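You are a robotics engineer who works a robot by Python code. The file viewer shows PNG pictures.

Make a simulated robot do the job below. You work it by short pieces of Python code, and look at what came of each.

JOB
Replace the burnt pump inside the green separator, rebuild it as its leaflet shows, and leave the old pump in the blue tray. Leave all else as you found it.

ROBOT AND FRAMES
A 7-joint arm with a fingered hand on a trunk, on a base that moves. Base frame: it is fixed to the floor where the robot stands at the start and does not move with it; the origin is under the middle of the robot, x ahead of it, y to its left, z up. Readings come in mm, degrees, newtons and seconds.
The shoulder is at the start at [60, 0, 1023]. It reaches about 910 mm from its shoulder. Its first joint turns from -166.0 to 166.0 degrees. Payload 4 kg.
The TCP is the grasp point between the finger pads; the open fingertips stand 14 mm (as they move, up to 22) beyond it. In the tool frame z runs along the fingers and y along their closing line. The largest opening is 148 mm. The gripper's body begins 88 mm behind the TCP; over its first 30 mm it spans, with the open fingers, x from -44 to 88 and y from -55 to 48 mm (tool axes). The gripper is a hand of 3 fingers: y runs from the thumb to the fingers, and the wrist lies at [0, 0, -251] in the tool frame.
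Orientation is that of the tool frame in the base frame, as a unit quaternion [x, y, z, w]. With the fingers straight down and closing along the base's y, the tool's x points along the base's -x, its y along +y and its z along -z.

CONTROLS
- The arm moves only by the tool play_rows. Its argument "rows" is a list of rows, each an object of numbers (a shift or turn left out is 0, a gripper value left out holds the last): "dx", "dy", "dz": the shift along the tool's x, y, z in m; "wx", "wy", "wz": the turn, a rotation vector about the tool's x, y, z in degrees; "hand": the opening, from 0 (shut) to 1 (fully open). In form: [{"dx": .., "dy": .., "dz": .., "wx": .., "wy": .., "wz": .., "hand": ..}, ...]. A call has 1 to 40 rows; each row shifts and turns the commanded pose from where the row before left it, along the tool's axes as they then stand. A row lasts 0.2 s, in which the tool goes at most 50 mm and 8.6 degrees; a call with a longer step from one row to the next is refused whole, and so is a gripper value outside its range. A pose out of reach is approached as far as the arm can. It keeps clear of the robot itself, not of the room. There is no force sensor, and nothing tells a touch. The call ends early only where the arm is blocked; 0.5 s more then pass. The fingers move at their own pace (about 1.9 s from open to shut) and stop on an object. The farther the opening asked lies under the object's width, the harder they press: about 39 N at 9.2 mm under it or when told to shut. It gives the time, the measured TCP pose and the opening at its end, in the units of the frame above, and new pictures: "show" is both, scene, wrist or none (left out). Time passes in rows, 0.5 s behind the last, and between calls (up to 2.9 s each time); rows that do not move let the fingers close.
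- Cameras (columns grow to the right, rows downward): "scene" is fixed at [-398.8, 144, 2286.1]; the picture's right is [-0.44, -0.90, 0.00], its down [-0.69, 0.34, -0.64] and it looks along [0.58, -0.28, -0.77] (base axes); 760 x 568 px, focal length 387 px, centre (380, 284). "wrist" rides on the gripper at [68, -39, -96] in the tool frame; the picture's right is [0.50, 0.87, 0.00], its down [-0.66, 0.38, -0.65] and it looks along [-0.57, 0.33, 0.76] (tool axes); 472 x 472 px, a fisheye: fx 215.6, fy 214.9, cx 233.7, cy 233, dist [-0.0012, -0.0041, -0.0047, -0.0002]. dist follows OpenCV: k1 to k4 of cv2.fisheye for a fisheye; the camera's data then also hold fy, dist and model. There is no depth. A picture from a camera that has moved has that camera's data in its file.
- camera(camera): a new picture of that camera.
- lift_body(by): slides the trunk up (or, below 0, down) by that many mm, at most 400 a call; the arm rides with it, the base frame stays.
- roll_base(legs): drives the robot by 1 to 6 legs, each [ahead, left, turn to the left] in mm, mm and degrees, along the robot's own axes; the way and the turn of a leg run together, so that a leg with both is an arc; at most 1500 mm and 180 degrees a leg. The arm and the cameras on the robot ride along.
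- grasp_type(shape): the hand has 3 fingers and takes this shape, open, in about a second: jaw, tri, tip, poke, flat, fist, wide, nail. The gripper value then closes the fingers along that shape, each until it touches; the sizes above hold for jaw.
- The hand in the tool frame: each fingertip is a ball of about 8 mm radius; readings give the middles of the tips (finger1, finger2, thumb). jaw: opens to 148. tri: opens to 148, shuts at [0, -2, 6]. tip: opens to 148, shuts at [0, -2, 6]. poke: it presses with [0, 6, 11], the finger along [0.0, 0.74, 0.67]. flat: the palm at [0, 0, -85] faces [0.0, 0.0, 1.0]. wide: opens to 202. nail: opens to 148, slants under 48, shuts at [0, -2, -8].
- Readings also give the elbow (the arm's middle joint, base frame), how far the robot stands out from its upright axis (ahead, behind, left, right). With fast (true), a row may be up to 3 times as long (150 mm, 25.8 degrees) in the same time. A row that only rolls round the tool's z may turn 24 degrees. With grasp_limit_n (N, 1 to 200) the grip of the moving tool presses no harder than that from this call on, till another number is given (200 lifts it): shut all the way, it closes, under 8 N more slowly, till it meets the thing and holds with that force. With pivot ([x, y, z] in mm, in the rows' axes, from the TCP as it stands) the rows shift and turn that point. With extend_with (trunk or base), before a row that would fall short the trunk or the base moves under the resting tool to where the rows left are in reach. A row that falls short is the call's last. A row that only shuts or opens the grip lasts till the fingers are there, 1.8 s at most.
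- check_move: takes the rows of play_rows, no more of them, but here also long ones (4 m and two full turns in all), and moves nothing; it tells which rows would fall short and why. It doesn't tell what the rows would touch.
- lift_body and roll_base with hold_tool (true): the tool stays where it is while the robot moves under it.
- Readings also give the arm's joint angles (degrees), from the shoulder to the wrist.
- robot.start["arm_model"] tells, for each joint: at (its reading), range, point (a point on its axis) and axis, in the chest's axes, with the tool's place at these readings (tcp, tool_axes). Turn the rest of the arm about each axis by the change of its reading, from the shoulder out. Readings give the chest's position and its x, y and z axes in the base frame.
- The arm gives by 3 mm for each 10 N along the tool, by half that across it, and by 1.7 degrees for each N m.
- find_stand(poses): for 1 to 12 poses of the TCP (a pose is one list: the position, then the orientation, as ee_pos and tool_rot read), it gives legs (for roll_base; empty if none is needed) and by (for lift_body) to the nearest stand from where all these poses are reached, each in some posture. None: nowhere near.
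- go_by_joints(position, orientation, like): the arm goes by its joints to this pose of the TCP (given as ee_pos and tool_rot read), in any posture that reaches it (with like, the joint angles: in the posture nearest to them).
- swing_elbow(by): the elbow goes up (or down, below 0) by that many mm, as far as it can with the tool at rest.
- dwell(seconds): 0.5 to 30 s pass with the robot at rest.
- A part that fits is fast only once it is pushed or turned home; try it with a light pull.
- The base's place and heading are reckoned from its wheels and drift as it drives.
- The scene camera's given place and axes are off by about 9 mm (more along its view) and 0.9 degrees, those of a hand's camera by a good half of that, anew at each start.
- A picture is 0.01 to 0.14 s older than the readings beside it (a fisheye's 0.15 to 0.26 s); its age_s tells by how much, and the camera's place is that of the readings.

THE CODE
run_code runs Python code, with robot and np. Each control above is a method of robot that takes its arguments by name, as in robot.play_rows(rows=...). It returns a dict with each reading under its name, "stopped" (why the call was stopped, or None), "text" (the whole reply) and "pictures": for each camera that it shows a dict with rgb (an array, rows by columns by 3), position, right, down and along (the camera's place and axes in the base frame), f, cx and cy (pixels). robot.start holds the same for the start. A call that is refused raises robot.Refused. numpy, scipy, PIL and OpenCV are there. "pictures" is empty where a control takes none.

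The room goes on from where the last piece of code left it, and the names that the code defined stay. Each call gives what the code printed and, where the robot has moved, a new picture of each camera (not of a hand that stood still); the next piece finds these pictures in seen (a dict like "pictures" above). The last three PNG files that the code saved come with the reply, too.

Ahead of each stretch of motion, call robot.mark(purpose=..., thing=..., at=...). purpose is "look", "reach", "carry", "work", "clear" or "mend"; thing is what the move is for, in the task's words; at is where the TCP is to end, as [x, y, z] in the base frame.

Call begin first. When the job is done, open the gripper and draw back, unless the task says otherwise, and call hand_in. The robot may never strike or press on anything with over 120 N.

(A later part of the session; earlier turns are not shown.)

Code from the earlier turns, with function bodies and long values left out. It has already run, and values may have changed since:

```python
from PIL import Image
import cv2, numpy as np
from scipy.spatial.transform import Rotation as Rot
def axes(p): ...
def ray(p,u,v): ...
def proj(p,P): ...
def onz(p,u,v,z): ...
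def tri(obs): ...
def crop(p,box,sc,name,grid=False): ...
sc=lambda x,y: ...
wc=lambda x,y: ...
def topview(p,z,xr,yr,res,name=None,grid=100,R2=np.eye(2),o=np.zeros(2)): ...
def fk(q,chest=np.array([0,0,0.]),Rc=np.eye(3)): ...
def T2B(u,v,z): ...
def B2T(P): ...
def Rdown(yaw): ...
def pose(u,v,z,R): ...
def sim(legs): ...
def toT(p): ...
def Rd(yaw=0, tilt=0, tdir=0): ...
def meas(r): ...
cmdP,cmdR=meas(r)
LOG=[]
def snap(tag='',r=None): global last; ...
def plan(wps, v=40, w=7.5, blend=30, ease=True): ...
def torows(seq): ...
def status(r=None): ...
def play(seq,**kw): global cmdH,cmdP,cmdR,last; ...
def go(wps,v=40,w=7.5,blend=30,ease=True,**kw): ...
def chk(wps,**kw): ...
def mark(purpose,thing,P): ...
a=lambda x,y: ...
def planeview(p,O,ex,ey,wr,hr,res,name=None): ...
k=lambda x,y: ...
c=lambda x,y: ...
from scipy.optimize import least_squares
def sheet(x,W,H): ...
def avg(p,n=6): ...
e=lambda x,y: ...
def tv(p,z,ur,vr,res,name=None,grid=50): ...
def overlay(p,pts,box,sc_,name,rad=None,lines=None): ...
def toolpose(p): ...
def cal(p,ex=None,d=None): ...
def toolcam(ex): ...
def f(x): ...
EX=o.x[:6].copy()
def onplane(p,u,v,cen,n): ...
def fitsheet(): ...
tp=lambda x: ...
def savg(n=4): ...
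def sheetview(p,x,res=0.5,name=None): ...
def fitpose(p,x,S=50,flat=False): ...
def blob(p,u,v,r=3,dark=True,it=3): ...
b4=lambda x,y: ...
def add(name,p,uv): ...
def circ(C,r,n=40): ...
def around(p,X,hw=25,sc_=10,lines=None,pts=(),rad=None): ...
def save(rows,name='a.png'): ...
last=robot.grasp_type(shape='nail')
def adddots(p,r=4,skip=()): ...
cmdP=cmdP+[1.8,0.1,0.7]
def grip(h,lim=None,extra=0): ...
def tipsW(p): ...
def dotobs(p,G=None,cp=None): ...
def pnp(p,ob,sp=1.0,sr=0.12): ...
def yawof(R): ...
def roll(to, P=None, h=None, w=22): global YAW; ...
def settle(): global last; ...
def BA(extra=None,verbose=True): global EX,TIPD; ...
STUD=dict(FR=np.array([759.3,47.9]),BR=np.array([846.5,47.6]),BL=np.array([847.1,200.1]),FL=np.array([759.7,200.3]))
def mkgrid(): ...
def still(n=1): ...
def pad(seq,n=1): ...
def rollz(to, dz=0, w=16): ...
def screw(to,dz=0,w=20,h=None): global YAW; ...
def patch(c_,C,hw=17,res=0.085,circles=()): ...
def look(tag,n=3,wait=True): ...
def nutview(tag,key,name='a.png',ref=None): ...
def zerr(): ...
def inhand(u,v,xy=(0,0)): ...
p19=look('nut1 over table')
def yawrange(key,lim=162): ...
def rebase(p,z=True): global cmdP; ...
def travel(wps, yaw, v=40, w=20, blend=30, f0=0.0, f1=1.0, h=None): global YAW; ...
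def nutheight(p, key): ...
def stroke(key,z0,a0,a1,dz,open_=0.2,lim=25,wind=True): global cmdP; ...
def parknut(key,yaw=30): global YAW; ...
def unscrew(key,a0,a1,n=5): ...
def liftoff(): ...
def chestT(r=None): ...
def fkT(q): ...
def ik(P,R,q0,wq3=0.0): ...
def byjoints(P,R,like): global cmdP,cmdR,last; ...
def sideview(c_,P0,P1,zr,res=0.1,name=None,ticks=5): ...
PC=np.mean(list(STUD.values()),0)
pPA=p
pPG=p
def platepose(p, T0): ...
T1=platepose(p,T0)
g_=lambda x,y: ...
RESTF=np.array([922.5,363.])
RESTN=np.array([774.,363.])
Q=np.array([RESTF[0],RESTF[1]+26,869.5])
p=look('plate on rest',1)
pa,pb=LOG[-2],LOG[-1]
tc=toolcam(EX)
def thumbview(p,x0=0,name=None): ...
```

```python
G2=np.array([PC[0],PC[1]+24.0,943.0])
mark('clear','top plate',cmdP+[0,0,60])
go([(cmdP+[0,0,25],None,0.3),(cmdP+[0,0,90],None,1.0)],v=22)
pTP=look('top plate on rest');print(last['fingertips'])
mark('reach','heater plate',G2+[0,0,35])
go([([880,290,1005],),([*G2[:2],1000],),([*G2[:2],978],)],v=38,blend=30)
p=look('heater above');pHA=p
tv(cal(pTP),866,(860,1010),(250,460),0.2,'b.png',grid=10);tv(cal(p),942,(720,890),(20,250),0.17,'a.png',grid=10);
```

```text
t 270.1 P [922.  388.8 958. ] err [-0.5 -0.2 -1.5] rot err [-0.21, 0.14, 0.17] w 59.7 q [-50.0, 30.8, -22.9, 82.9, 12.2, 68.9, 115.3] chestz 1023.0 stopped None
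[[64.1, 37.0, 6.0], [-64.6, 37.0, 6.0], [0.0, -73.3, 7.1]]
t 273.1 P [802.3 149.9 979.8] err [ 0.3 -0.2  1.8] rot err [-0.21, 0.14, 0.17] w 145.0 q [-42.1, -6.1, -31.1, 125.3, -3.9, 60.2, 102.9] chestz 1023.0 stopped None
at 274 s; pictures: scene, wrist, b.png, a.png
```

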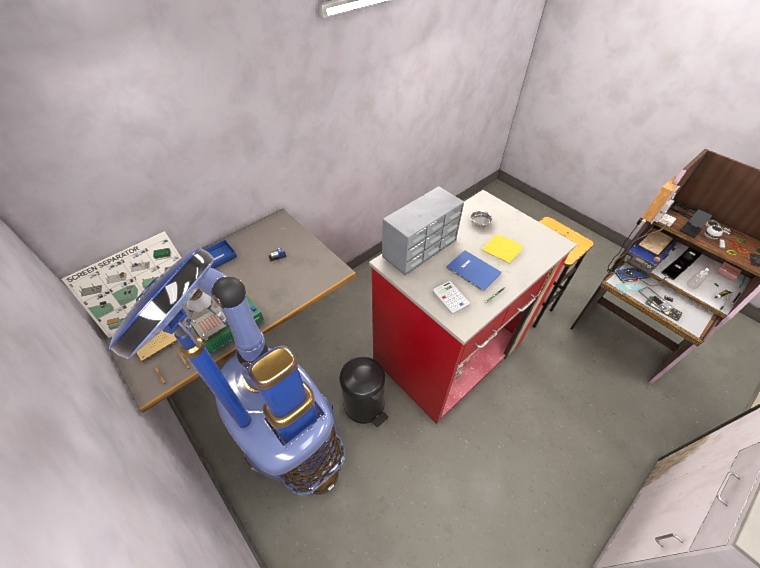

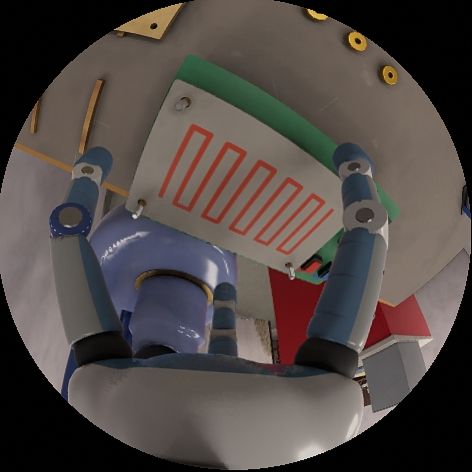

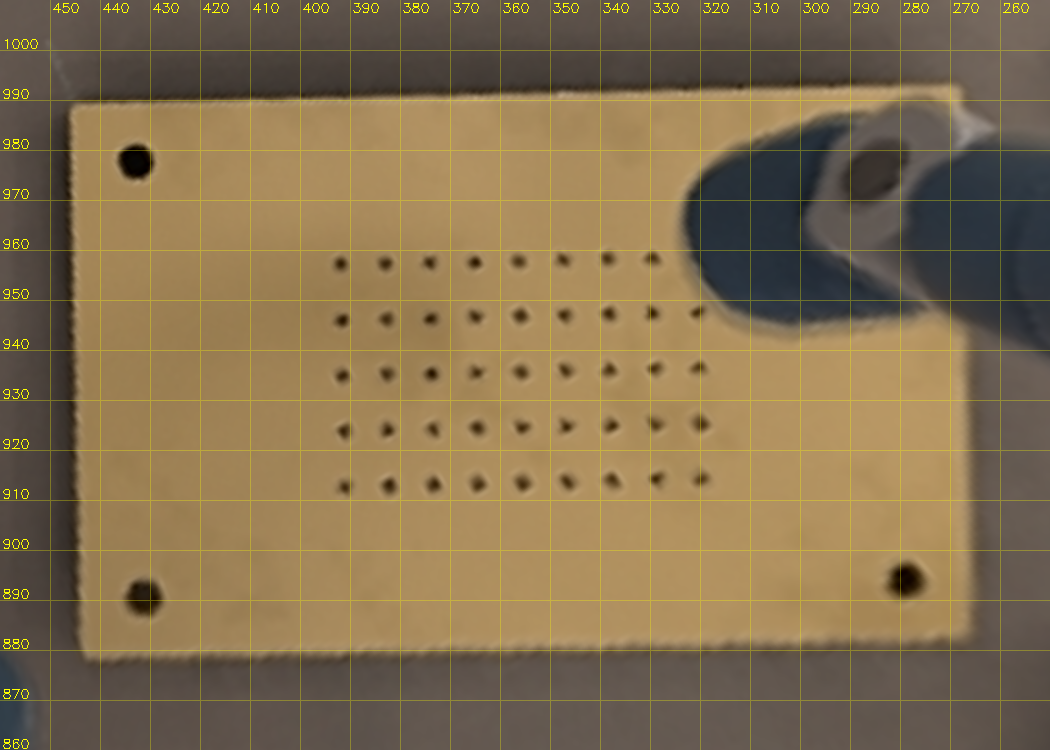

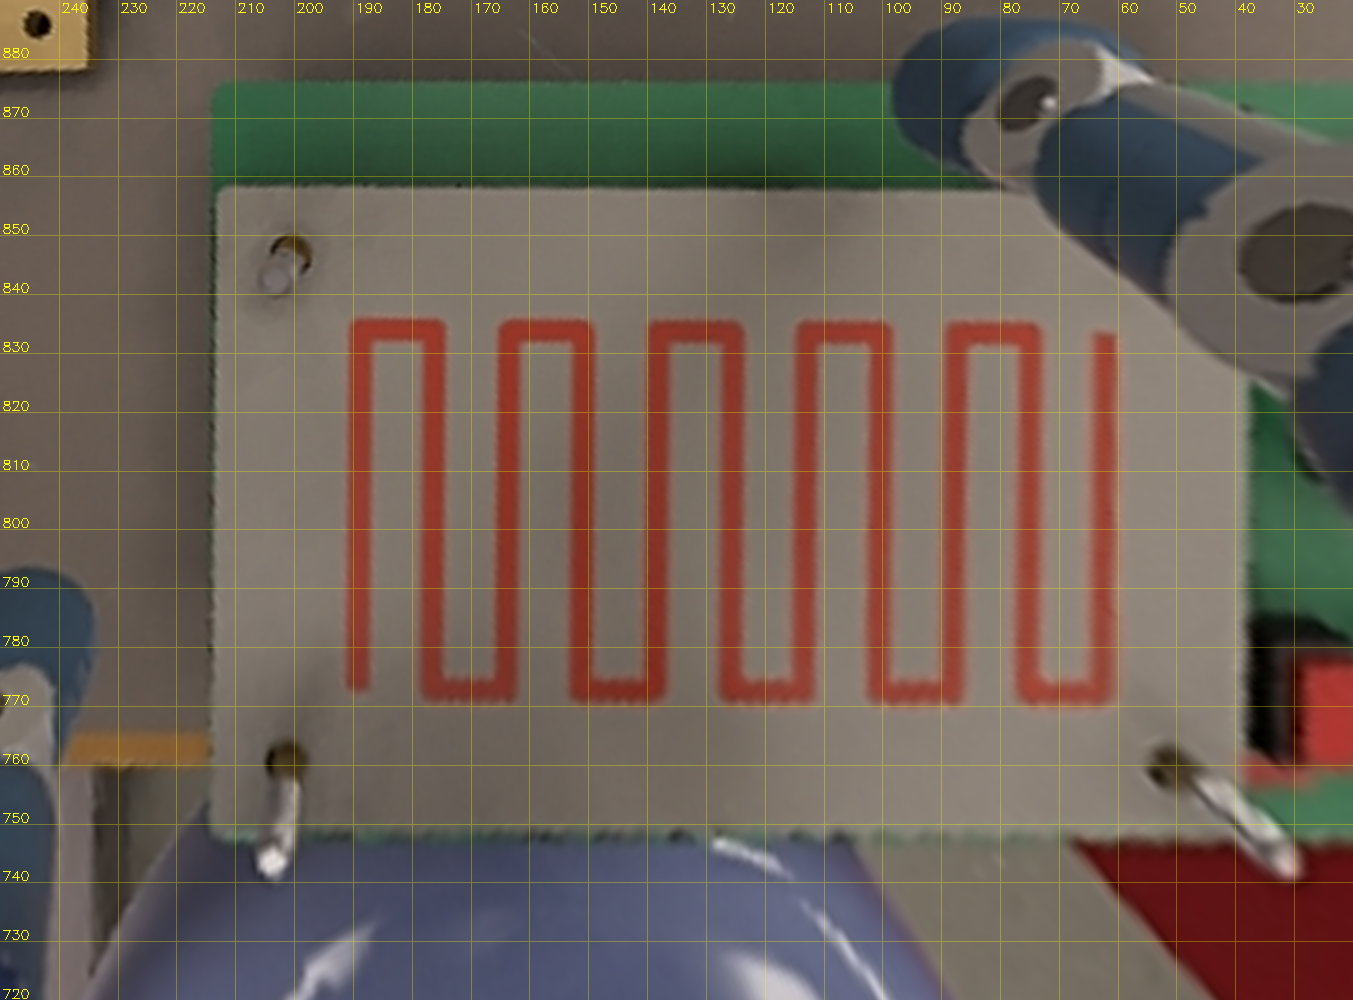

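```python
rebase(pHA)
G2=np.array([802.7,149.3,942.3])
mark('reach','heater plate',G2)
go([(G2,)],v=12)
grip(0,30)
pHG=look('heater grip');print(cal(pHG)['P'])
mark('carry','heater plate',cmdP+[0,0,32])
go([(cmdP+[0,0,32],)],v=7)
print(last['fingertips'])
pHL=look('heater lifted');print(last['fingertips'],cal(pHL)['P'])
def toolview(p,z,xr=(-80,80),yr=(-90,130),res=0.25,grid=10):
    # top view in tool coordinates: x up the picture, y to the right
    q=dict(toolcam(EX));q['rgb']=p['rgb']
    im=np.ascontiguousarray(planeview(q,np.array([0,0,z]),np.array([0,1,0.]),np.array([1,0,0.]),yr,xr,res))
    if grid:
        ov=im.copy()
        for y in np.arange(yr[0],yr[1],grid): c_=int(round((y-yr[0])/res));cv2.line(ov,(c_,0),(c_,im.shape[0]),(255,255,0),1);cv2.putText(im,str(y),(c_+1,10),0,0.33,(255,255,0),1)
        for x in np.arange(xr[0],xr[1],grid): r_=int(round((xr[1]-x)/res));cv2.line(ov,(0,r_),(im.shape[1],r_),(255,255,0),1);cv2.putText(im,str(x),(1,r_-1),0,0.33,(255,255,0),1)
        im=cv2.addWeighted(im,0.8,ov,0.2,0)
    return im
save([toolview(pHG,0.5),toolview(pHL,0.5)])
```

```text
t 275.0 P [801.3 149.8 940.5] err [-1.4  0.5 -1.8] rot err [-0.32, 0.16, 0.04] w 145.0 q [-41.3, -1.9, -31.7, 129.1, -1.5, 52.7, 100.2] chestz 1023.0 stopped None
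t 276.3 P [802.8 151.  940.8] err [ 0.1  1.7 -1.5] rot err [-0.1, 0.13, 0.17] w 125.2 q [-41.3, -1.9, -31.7, 129.2, -1.4, 52.6, 100.2] chestz 1022.9 stopped None
tips [[59.2, 30.5, 6.9], [-58.8, 29.8, 7.5], [0.6, -65.9, 6.4]] r [66.6 65.9 65.9] mid [ 0.3 -1.9  6.9]
[803.2 155.2 940.7]
t 278.4 P [802.4 148.2 972.6] err [-0.3 -1.1 -1.7] rot err [0.13, 0.1, 0.04] w 85.4 q [-41.0, -5.3, -30.7, 125.8, -3.0, 58.8, 101.7] chestz 1023.0 stopped None
[[47.7, 22.3, 2.6], [-47.0, 23.5, 3.1], [-0.4, -51.9, 6.0]]
[[46.8, 23.3, 2.6], [-47.0, 23.5, 3.1], [-0.4, -51.9, 6.0]] [802.6 148.3 972.7]
at 279 s; pictures: scene, wrist, a.png
```

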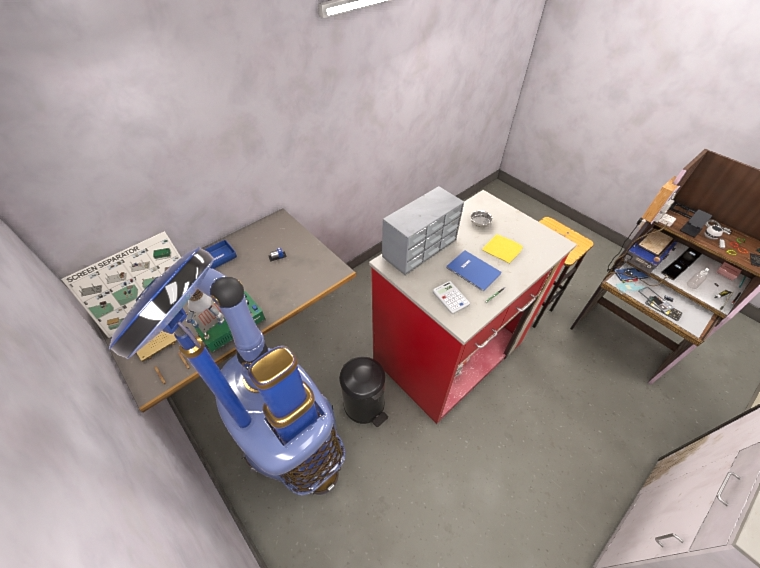

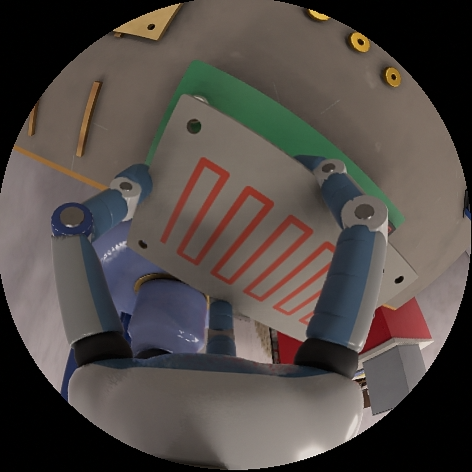

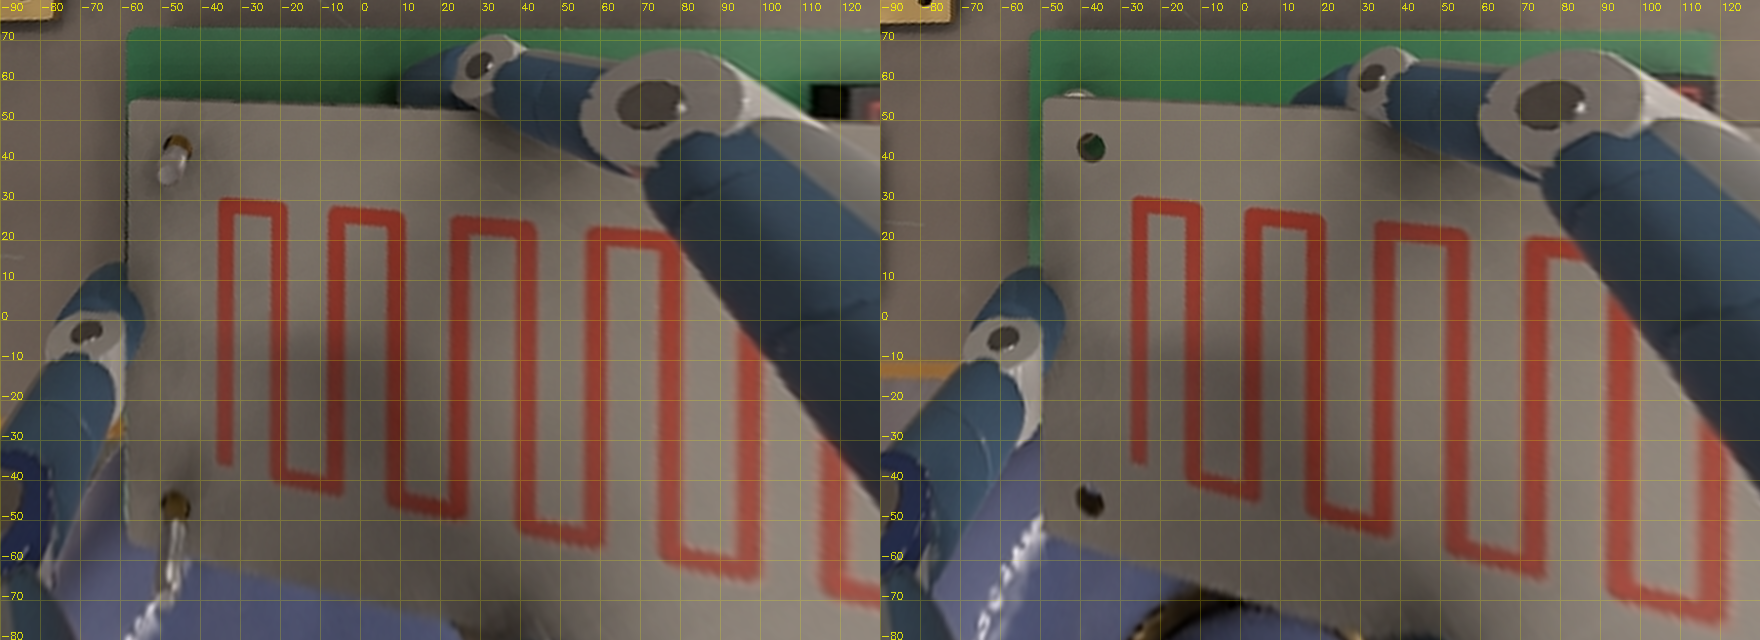

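```python
from scipy.ndimage import map_coordinates, gaussian_filter
def redness(rgb):
    a=rgb.astype(np.float32);return (a[...,0]-a[...,1])/(a[...,0]+a[...,1]+10)
# heater template in plate-local coordinates (a along u, b along v), scaled to the true size
cH=cal(pHA);ZH=940.6
aa,bb=np.meshgrid(np.arange(-40,40.1,0.8),np.arange(-72,72.1,0.8),indexing='ij');HXY=np.c_[aa.ravel(),bb.ravel(),0*aa.ravel()]
HC=onz(cH,*proj(cH,np.array([802.7,125.3,942])),ZH)
uv=proj(cH,HC+HXY);HVAL=map_coordinates(redness(pHA['rgb']),[uv[:,1],uv[:,0]],order=1)
def fitheater(p,t,R,cam=None,show=True):
    cam=cam or toolcam(EX);rd=redness(p['rgb']);blue=(p['rgb'][...,2].astype(int)>p['rgb'][...,0]+3);blue=cv2.dilate(blue.astype(np.uint8),np.ones((7,7)))
    for sg in (3,1.5,0.5):
        im=gaussian_filter(rd,sg);tv_=gaussian_filter(HVAL.reshape(aa.shape),sg*0.7).ravel()
        uv=proj(cam,t+HXY@R.T);ok=(map_coordinates(blue,[uv[:,1],uv[:,0]],order=0,cval=1)==0)
        def f(d):
            uv=proj(cam,t+d[:3]+HXY[ok]@(Rot.from_rotvec(d[3:6],degrees=True).as_matrix()@R).T)
            return map_coordinates(im,[uv[:,1],uv[:,0]],order=1)-tv_[ok]*(1+d[6])-d[7]
        o=least_squares(f,np.zeros(8),loss='soft_l1',f_scale=0.05,diff_step=None,x_scale=[1,1,1,1,1,1,.1,.1]);t=t+o.x[:3];R=Rot.from_rotvec(o.x[3:6],degrees=True).as_matrix()@R
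    if show: print('heater',np.round(t,2).tolist(),np.round(Rot.from_matrix(R@Rd(-180)).as_rotvec(degrees=True),2).tolist(),'rms',np.round(o.fun.std(),3),ok.sum())
    return t,R
def outline(t,R,a=55.2,b=88.7,dz=0):
    P=[];cs=[(a,b),(a,-b),(-a,-b),(-a,b),(a,b)]
    for c0_,c1_ in zip(cs[:-1],cs[1:]): P+=[t+R@np.array([*(np.array(c0_)*(1-x)+np.array(c1_)*x),dz]) for x in np.linspace(0,1,15)]
    return P
def tcam(p): q=dict(toolcam(EX));q['rgb']=p['rgb'];return q
R0=Rot.from_euler('x',-9,degrees=True).as_matrix()@Rd(-180).T
HT=fitheater(pHL,np.array([0,37.5,-13.5]),R0)
pHL2=look('heater lifted2');HT2=fitheater(pHL2,*HT);print(last['fingertips'])
overlay(tcam(pHL2),[],(40,40,440,380),3.5,'a.png',lines=[outline(*HT2)]);
```

```text
heater [-0.3, 36.76, -20.15] [-14.28, -0.14, -0.2] rms 0.02 14341
heater [-0.42, 37.03, -20.33] [-14.29, -0.07, -0.16] rms 0.02 14345
[[46.8, 23.3, 2.6], [-46.7, 24.0, 3.1], [0.1, -52.4, 4.9]]
at 279 s; pictures: scene, wrist, a.png
```

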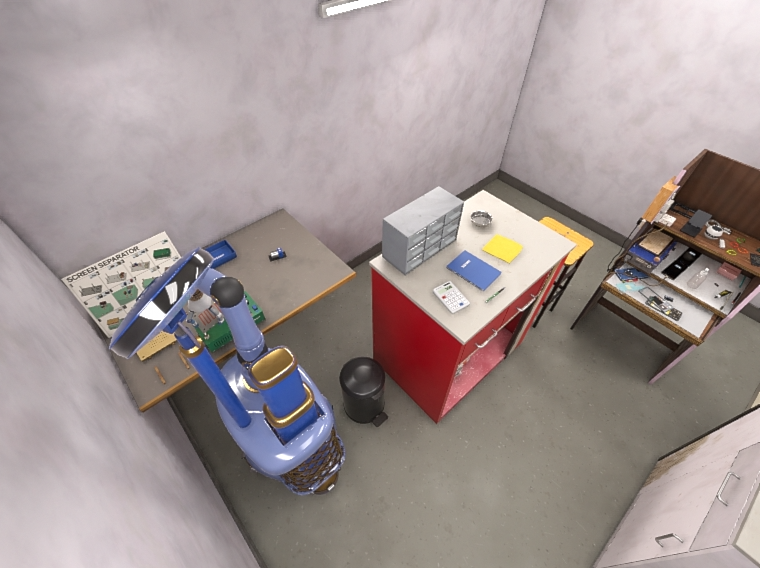

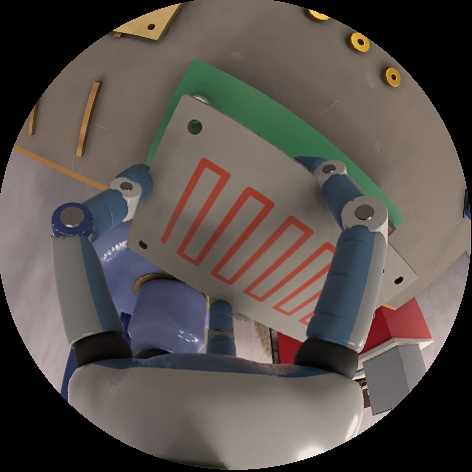

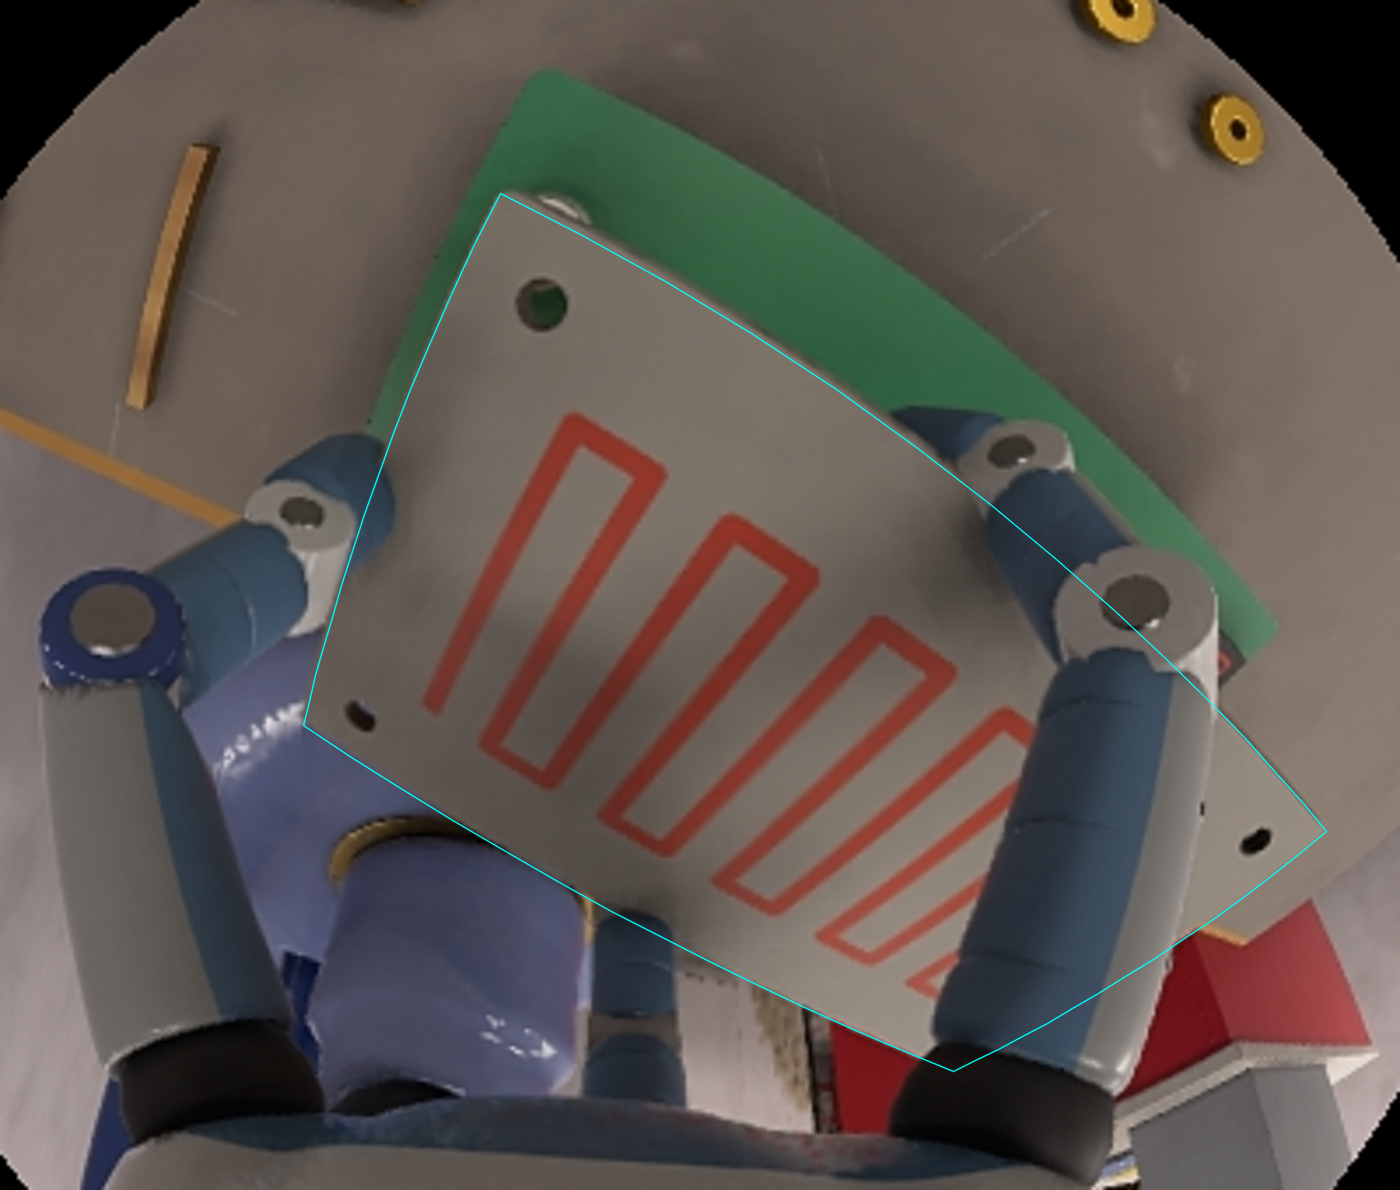

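```python
rebase(pHL2)
Q=np.array([RESTN[0],RESTN[1]+38,866.])
mark('carry','heater plate',Q)
go([(cmdP+[0,10,16],),([780,330,988],),([*Q[:2],955],),([*Q[:2],876],)],v=24,blend=40)
print(last['fingertips'])
p=look('heater over rest',1);HT3=fitheater(p,*HT2);print(rebase(p))
```

```text
t 283.1 P [773.4 400.4 876.7] err [-0.6 -0.6  0.7] rot err [0.13, 0.1, 0.17] w 84.9 q [-60.3, 20.2, -14.9, 114.9, 7.3, 45.8, 130.9] chestz 1022.2 stopped None
[[47.0, 25.2, 2.6], [-46.3, 25.2, 2.6], [-0.6, -51.7, 4.5]]
heater [-0.37, 38.28, -20.39] [-14.2, -0.03, 0.02] rms 0.024 14335
[-0.3 -1.1  0.5]
at 284 s; pictures: scene, wrist
```

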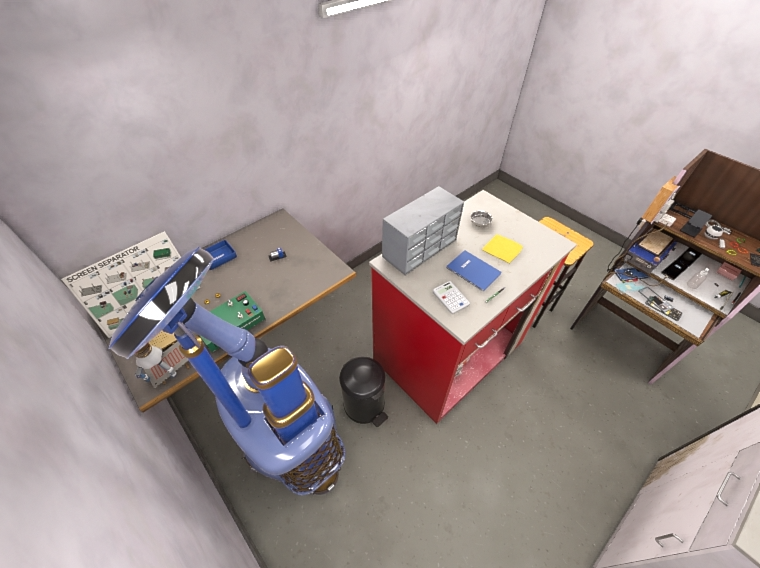

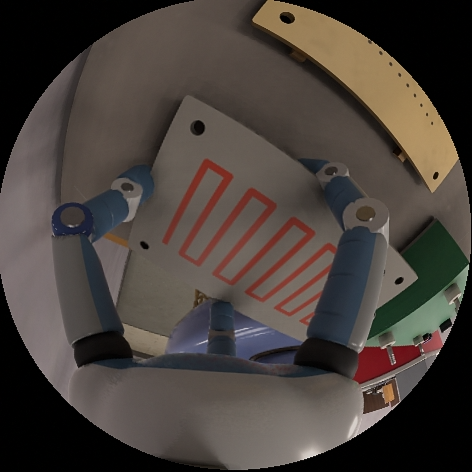

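```python
go([(Q,)],v=5)
mark('clear','heater plate',Q+[0,0,40])
play([(cmdP,cmdR,h) for h in (0.56,0.62,0.68,0.74,0.8,0.86,0.93,1.0)]);print(last['fingertips'])
p=look('heater released',2);pHR=p;HT4=fitheater(p,np.array([0,38.,2]),Rd(-180).T)
c_=cal(p);print('world',c_['P']+c_['R']@HT4[0])
overlay(tcam(p),[],(40,40,440,380),3,'a.png',lines=[outline(*HT4)]);
```

```text
t 284.6 P [773.6 402.6 866.1] err [-0.4  1.6  0.1] rot err [0.13, 0.1, 0.04] w 85.2 q [-60.0, 21.4, -14.6, 115.2, 7.8, 44.3, 130.6] chestz 1022.2 stopped None
t 288.2 P [773.6 402.6 866. ] err [-0.4  1.6 -0. ] rot err [0.02, 0.11, 0.04] w 146.9 q [-60.1, 21.5, -14.6, 115.1, 7.7, 44.4, 130.7] chestz 1022.2 stopped None
[[70.9, 41.4, 5.9], [-71.2, 40.6, 5.6], [0.2, -81.9, 6.4]]
heater [0.41, 37.63, 3.15] [0.07, 1.39, -0.26] rms 0.118 16651
world [773.7 365.  862.8]
at 289 s; pictures: scene, wrist, a.png
```

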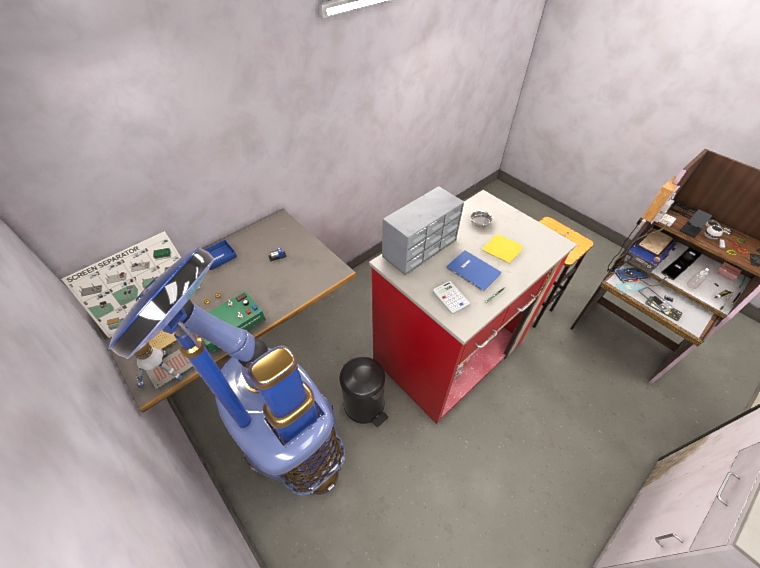

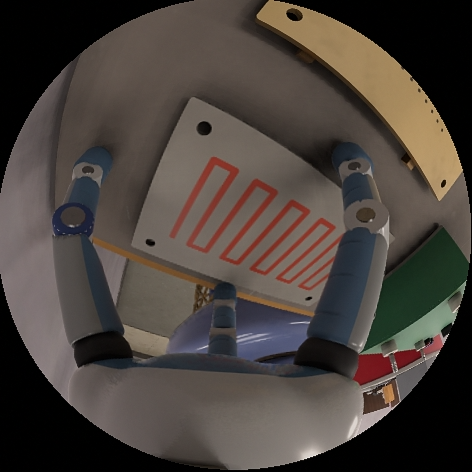

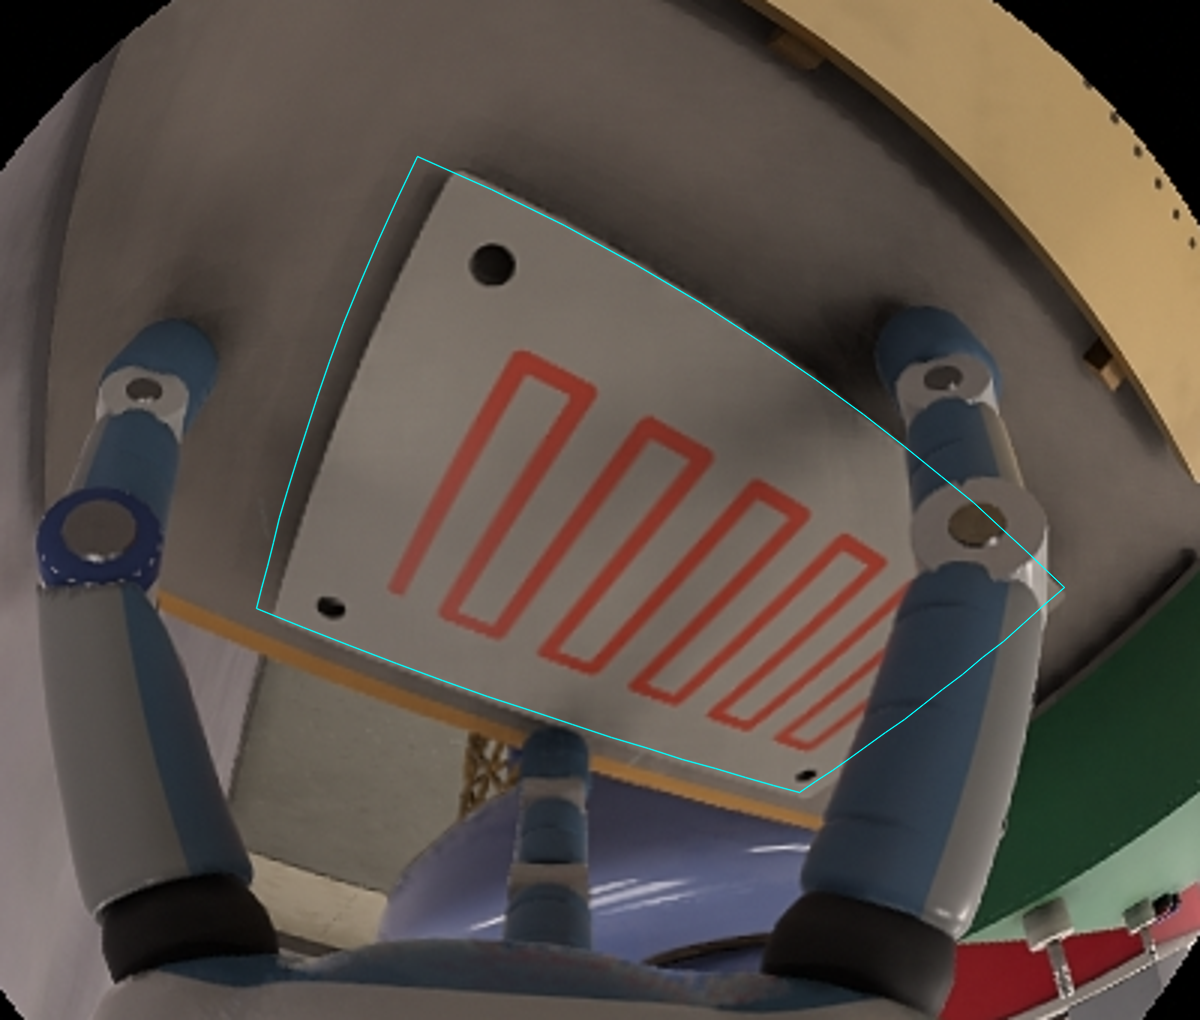

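```python
HT4=fitheater(pHR,np.array([0,44.,2]),Rd(-180).T);c_=cal(pHR);HW=c_['P']+c_['R']@HT4[0];print('world',HW)
mark('reach','spacer',[*STUD['FL'],975])
go([(cmdP+[0,0,45],None,1.0),([772,380,990],None,0.2),([770,230,1010],None,0.2),([*STUD['FL'],978],None,0.2)],v=30,blend=30)
p=look('FL spacer above');pS1=p;c_=cal(p);print(last['fingertips'])
save([patch(c_,np.array([*STUD[k_],958.5]),hw=20,res=0.1,circles=(2,)) for k_ in ('FL','BL','BR','FR')])
tv(c_,923,(700,900),(-60,240),0.22,'b.png',grid=10);
```

```text
heater [-0.24, 43.53, 2.7] [0.02, 0.06, -0.05] rms 0.015 16148
world [773.  359.1 863.2]
t 291.6 P [758.7 203.5 979. ] err [0.2 1.1 1. ] rot err [0.13, 0.1, 0.04] w 30.3 q [-48.9, -10.8, -24.5, 130.1, -5.1, 59.9, 117.0] chestz 1022.2 stopped None
[[20.1, 11.6, -8.4], [-18.6, 10.8, -8.1], [0.0, -21.7, -8.3]]
at 292 s; pictures: scene, wrist, a.png, b.png
```

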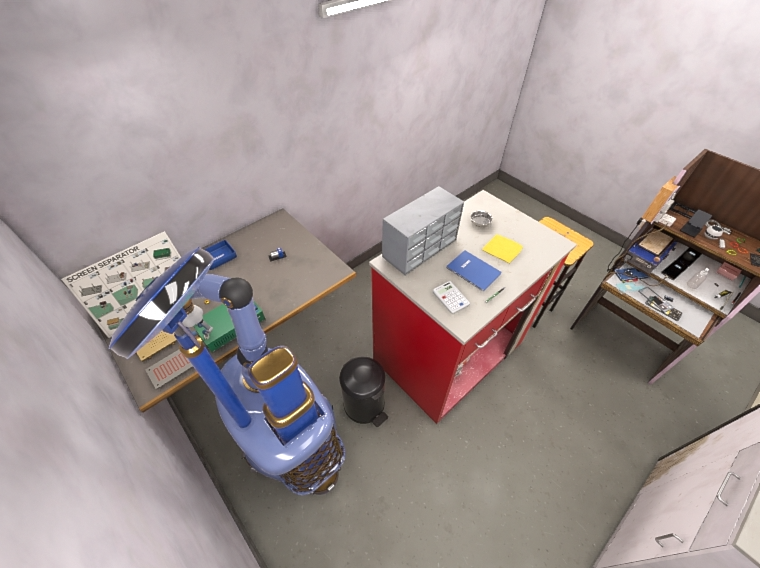

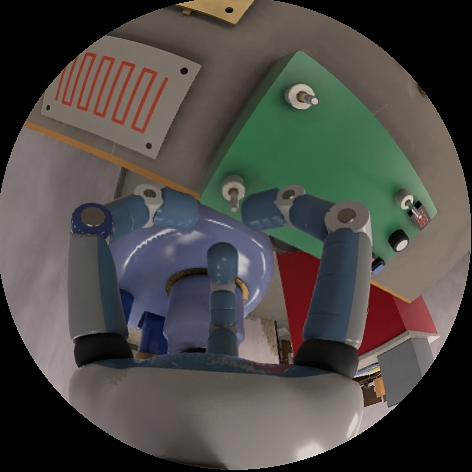

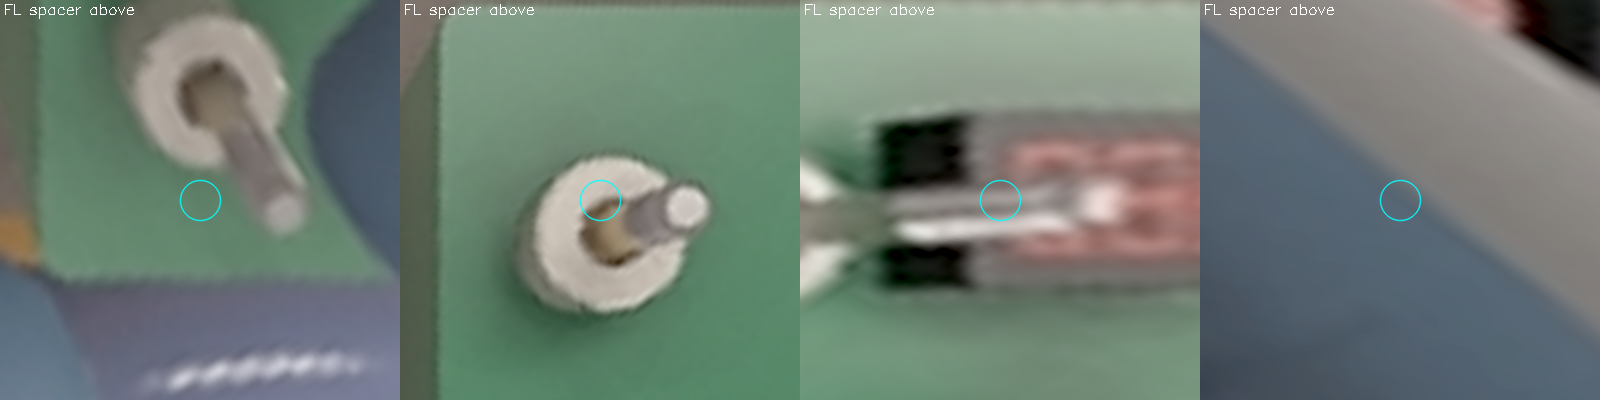

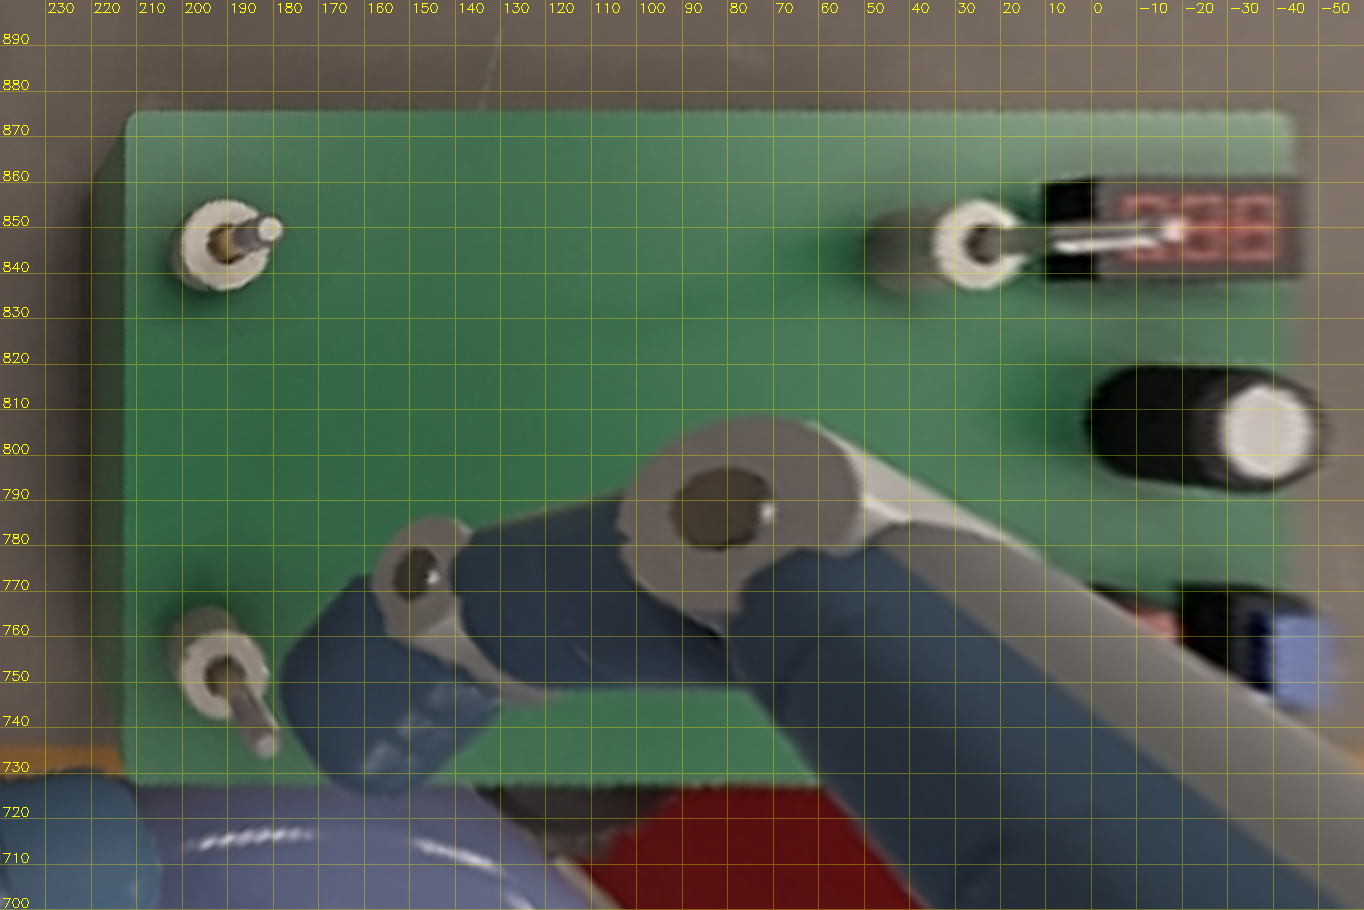

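```python
def setsep(cen,yaw):
    global PC,SYAW
    PC=np.array(cen,float);SYAW=yaw;R_=Rot.from_euler('z',yaw,degrees=True).as_matrix()[:2,:2]
    for k_,o_ in dict(FR=(-43.7,-76.25),BR=(43.7,-76.25),BL=(43.7,76.25),FL=(-43.7,76.25)).items(): STUD[k_]=PC+R_@np.array(o_)
setsep((801.0,117.5),-0.15);print(STUD)
rebase(pS1)
def takespacer(key,lim=8):
    mark('reach','spacer',[*STUD[key],924.5])
    go([([*STUD[key],962],),([*STUD[key],924.5],)],v=13,blend=6)
    grip(0,lim)
    mark('carry','spacer',[*STUD[key],975])
    go([([*STUD[key],972],)],v=10);print(last['fingertips'])
    p=look('spacer '+key+' lifted');overlay(cal(p),[np.array([*STUD[key],958.5])],(170,170,280,270),7,'a.png');return p
p=takespacer('FL')
```

```text
{'FR': array([757.1,  41.4]), 'BR': array([844.5,  41.1]), 'BL': array([844.9, 193.6]), 'FL': array([757.5, 193.9])}
t 293.7 P [757.5 193.1 924. ] err [ 0.  -0.7 -0.5] rot err [0.02, 0.11, 0.04] w 28.1 q [-47.2, -5.8, -26.5, 136.7, -3.4, 48.6, 112.9] chestz 1022.2 stopped None
t 294.9 P [757.5 193.3 924.1] err [-0.  -0.5 -0.4] rot err [0.02, 0.11, 0.04] w 14.2 q [-47.2, -5.9, -26.4, 136.7, -3.4, 48.6, 113.0] chestz 1022.1 stopped None
tips [[13.2, 7.4, -8.8], [-12.0, 6.7, -8.2], [-0.8, -15.0, -8.6]] r [15.1 13.7 15. ] mid [ 0.1 -0.3 -8.5]
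t 296.4 P [758.4 193.6 970.8] err [ 0.9 -0.3 -1.2] rot err [0.11, -0.02, 0.04] w 13.7 q [-51.0, -11.4, -28.0, 131.6, -6.2, 58.7, 116.4] chestz 1021.5 stopped None
[[13.2, 7.4, -8.8], [-11.0, 5.4, -8.3], [0.0, -15.5, -8.9]]
at 297 s; pictures: scene, wrist, a.png
```

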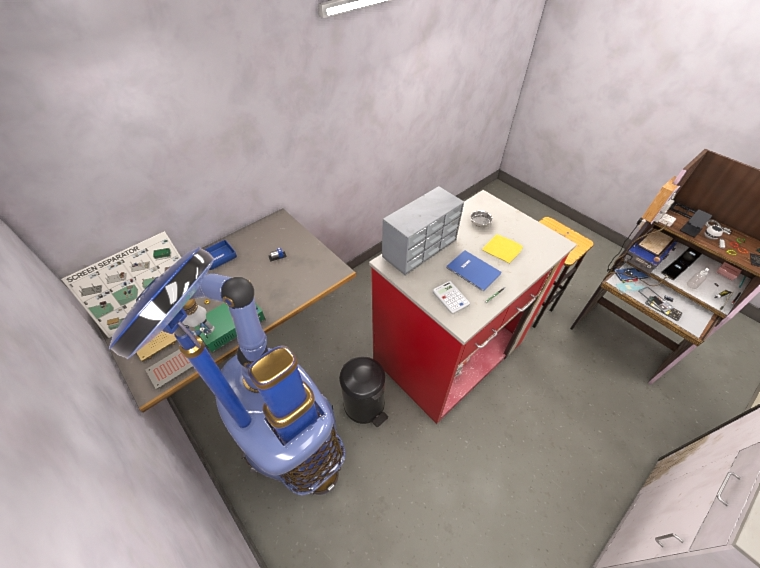

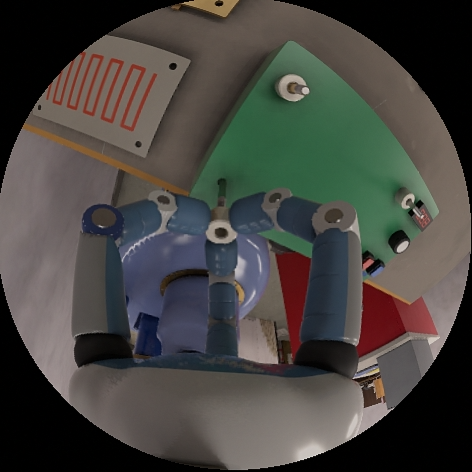

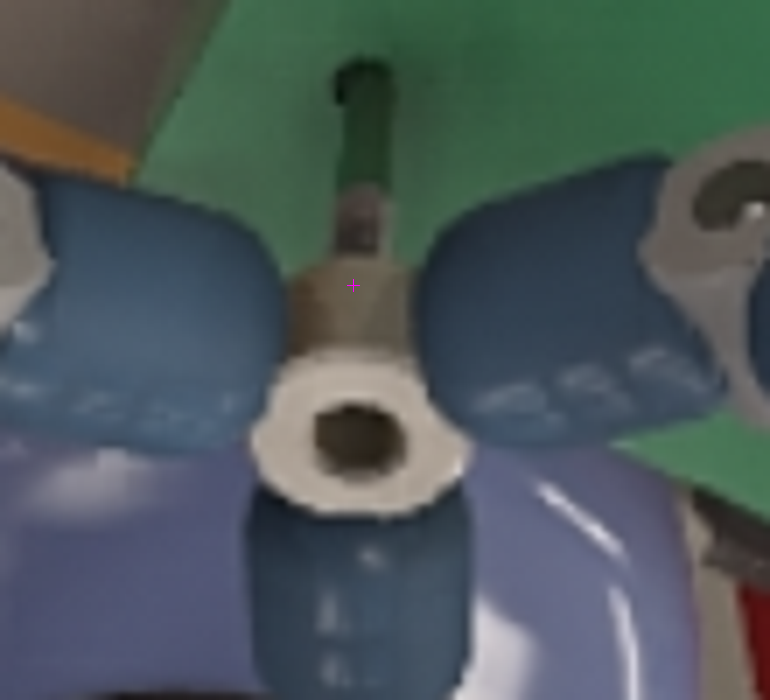

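```python
SPARK=[(995,-180),(995,-125),(995,-70),(995,-15)];SPP=[]
def parkspacer(P):
    mark('carry','spacer',[*P,850.5])
    a_=cmdP.copy();b_=np.array([*P,900.]);dirn=(b_-a_)[:2];s_=(905-a_[0])/dirn[0]
    go([([*a_[:2],986],),([*(a_[:2]+dirn*s_),986],),([*P,905],),([*P,864],)],v=40,blend=25)
    p=look('over table',1);print(rebase(p),last['gripper_width']);assert last['gripper_width']>9
    go([([*P,850.3],)],v=7)
    mark('clear','spacer',[*P,880])
    play([(cmdP,cmdR,0.19)]);go([([*P,880],)],v=15)
    p=look('spacer parked');c_=cal(p)
    uv=blob(p,*blob(p,*proj(c_,np.array([*P,863])),r=7),r=6);X=onz(c_,*uv,863)[:2];SPP.append(X);print('parked',X)
    return patch(c_,np.array([*X,863]),circles=(3.7,9))
def overstud(key,z=978):
    mark('reach','spacer',[*STUD[key],z])
    a_=cmdP.copy();b_=STUD[key];dirn=b_-a_[:2];s_=(915-a_[0])/dirn[0]
    go([([*a_[:2],915],),([*(a_[:2]+dirn*s_),992],),([*b_,992],),([*b_,z],)],v=40,blend=25)
    p=look(key+' above');c_=cal(p)
    return p,[patch(c_,np.array([*STUD[k_],958.5]),circles=(2,)) for k_ in (key,)]
im=parkspacer(SPARK[0]);p,ims=overstud('BL');save([im]+ims)
```

```text
t 300.3 P [ 995.9 -181.9  862.9] err [ 0.9 -1.9 -1.1] rot err [0.02, 0.11, 0.17] w 13.7 q [8.3, 51.7, -39.1, 71.6, 32.4, 67.6, 41.0] chestz 1021.9 stopped None
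[ 0.5 -1.2 -0.7] 13.8
t 301.9 P [ 996.  -180.1  850.5] err [ 1.  -0.1  0.2] rot err [0.0, 0.0, 0.17] w 14.0 q [8.2, 52.4, -38.6, 72.4, 32.8, 66.0, 40.9] chestz 1022.0 stopped None
t 303.1 P [ 995.5 -179.3  849.8] err [ 0.5  0.7 -0.5] rot err [0.02, 0.11, 0.04] w 28.2 q [8.2, 52.5, -38.6, 72.5, 32.8, 66.0, 40.9] chestz 1021.9 stopped None
t 304.1 P [ 995.4 -178.7  879.7] err [ 0.4  1.3 -0.3] rot err [0.0, 0.0, 0.04] w 28.1 q [8.0, 50.2, -39.4, 71.2, 31.4, 69.2, 41.8] chestz 1021.9 stopped None
parked [ 996.9 -180.3]
t 307.7 P [844.8 193.1 976.9] err [-0.1 -0.5 -1.1] rot err [-0.21, 0.14, 0.17] w 28.1 q [-54.2, 4.4, -41.0, 116.3, 3.2, 60.5, 101.4] chestz 1021.6 stopped None
at 308 s; pictures: scene, wrist, a.png
```

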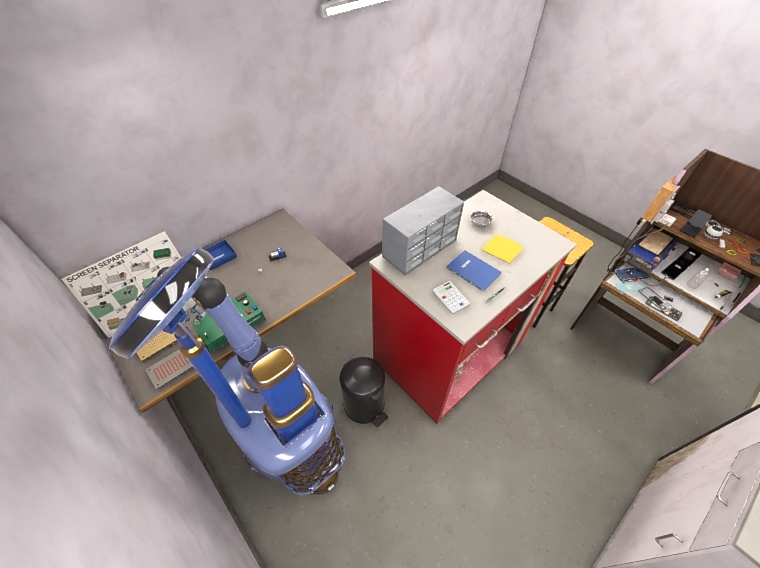

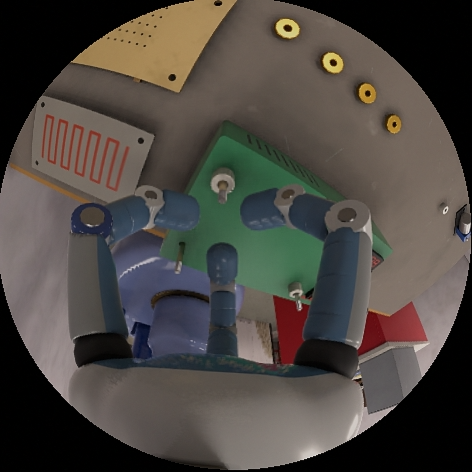

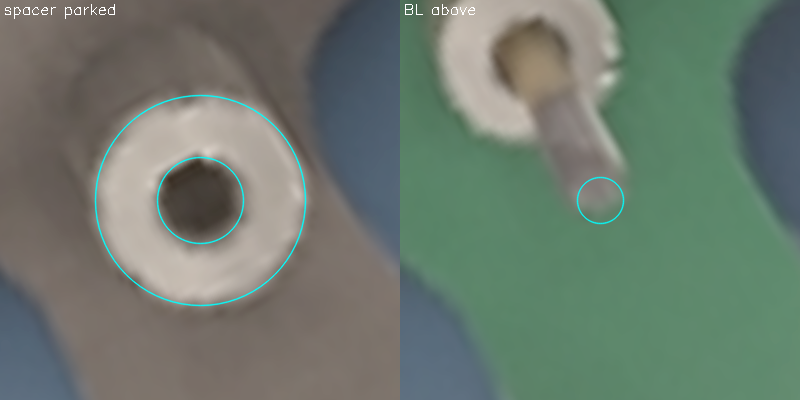

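```python
pS2=p;rebase(p);p=takespacer('BL');assert last['gripper_width']>9
im=parkspacer(SPARK[1]);p,ims=overstud('FR');save([im]+ims,'b.png');pS3=p
```

```text
t 309.8 P [844.1 195.  925.6] err [-0.8  1.3  1.1] rot err [-0.1, 0.13, 0.17] w 28.1 q [-55.2, 10.5, -43.8, 121.2, 9.2, 51.7, 95.8] chestz 1021.9 stopped None
t 311.1 P [844.2 194.9 925.3] err [-0.7  1.3  0.8] rot err [-0.1, 0.13, 0.17] w 15.4 q [-55.1, 10.5, -43.8, 121.2, 9.3, 51.6, 95.7] chestz 1021.9 stopped None
tips [[12.9, 7.5, -9.3], [-13.5, 7.1, -8.5], [0.0, -14.8, -9.8]] r [14.9 15.3 14.8] mid [-0.2 -0.1 -9.2]
t 312.7 P [846.7 195.1 972.1] err [1.8 1.4 0.1] rot err [-0.1, 0.13, 0.28] w 14.6 q [-56.8, 5.3, -44.0, 116.5, 4.3, 59.8, 100.6] chestz 1021.9 stopped None
[[12.9, 7.5, -9.3], [-13.5, 7.1, -8.5], [0.0, -14.8, -9.8]]
t 316.0 P [ 996.1 -122.6  864.8] err [1.1 2.4 0.8] rot err [0.03, 0.23, 0.17] w 14.5 q [0.4, 47.3, -39.7, 80.1, 31.5, 64.0, 44.9] chestz 1021.8 stopped None
[1.1 1.5 0.8] 14.5
t 317.7 P [ 995.9 -126.   852.2] err [ 0.9 -1.   1.9] rot err [-0.23, 0.03, 0.28] w 15.8 q [0.9, 48.4, -39.1, 80.5, 32.1, 62.4, 44.3] chestz 1021.9 stopped None
t 318.9 P [ 995.1 -126.2  850.9] err [ 0.1 -1.2  0.6] rot err [-0.1, 0.13, 0.17] w 27.3 q [0.9, 48.5, -39.0, 80.6, 32.1, 62.3, 44.3] chestz 1021.8 stopped None
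t 319.9 P [ 996.8 -124.8  879.9] err [ 1.8  0.2 -0.1] rot err [-0.11, 0.02, 0.17] w 27.5 q [0.6, 46.3, -40.0, 79.0, 30.6, 65.7, 45.4] chestz 1021.8 stopped None
parked [ 995.8 -126.6]
t 323.1 P [755.8  39.7 976.6] err [-1.3 -1.7 -1.4] rot err [-0.23, 0.03, 0.28] w 27.5 q [-36.2, -17.2, -42.2, 132.4, -13.2, 61.2, 91.5] chestz 1021.7 stopped None
at 324 s; pictures: scene, wrist, a.png, b.png
```

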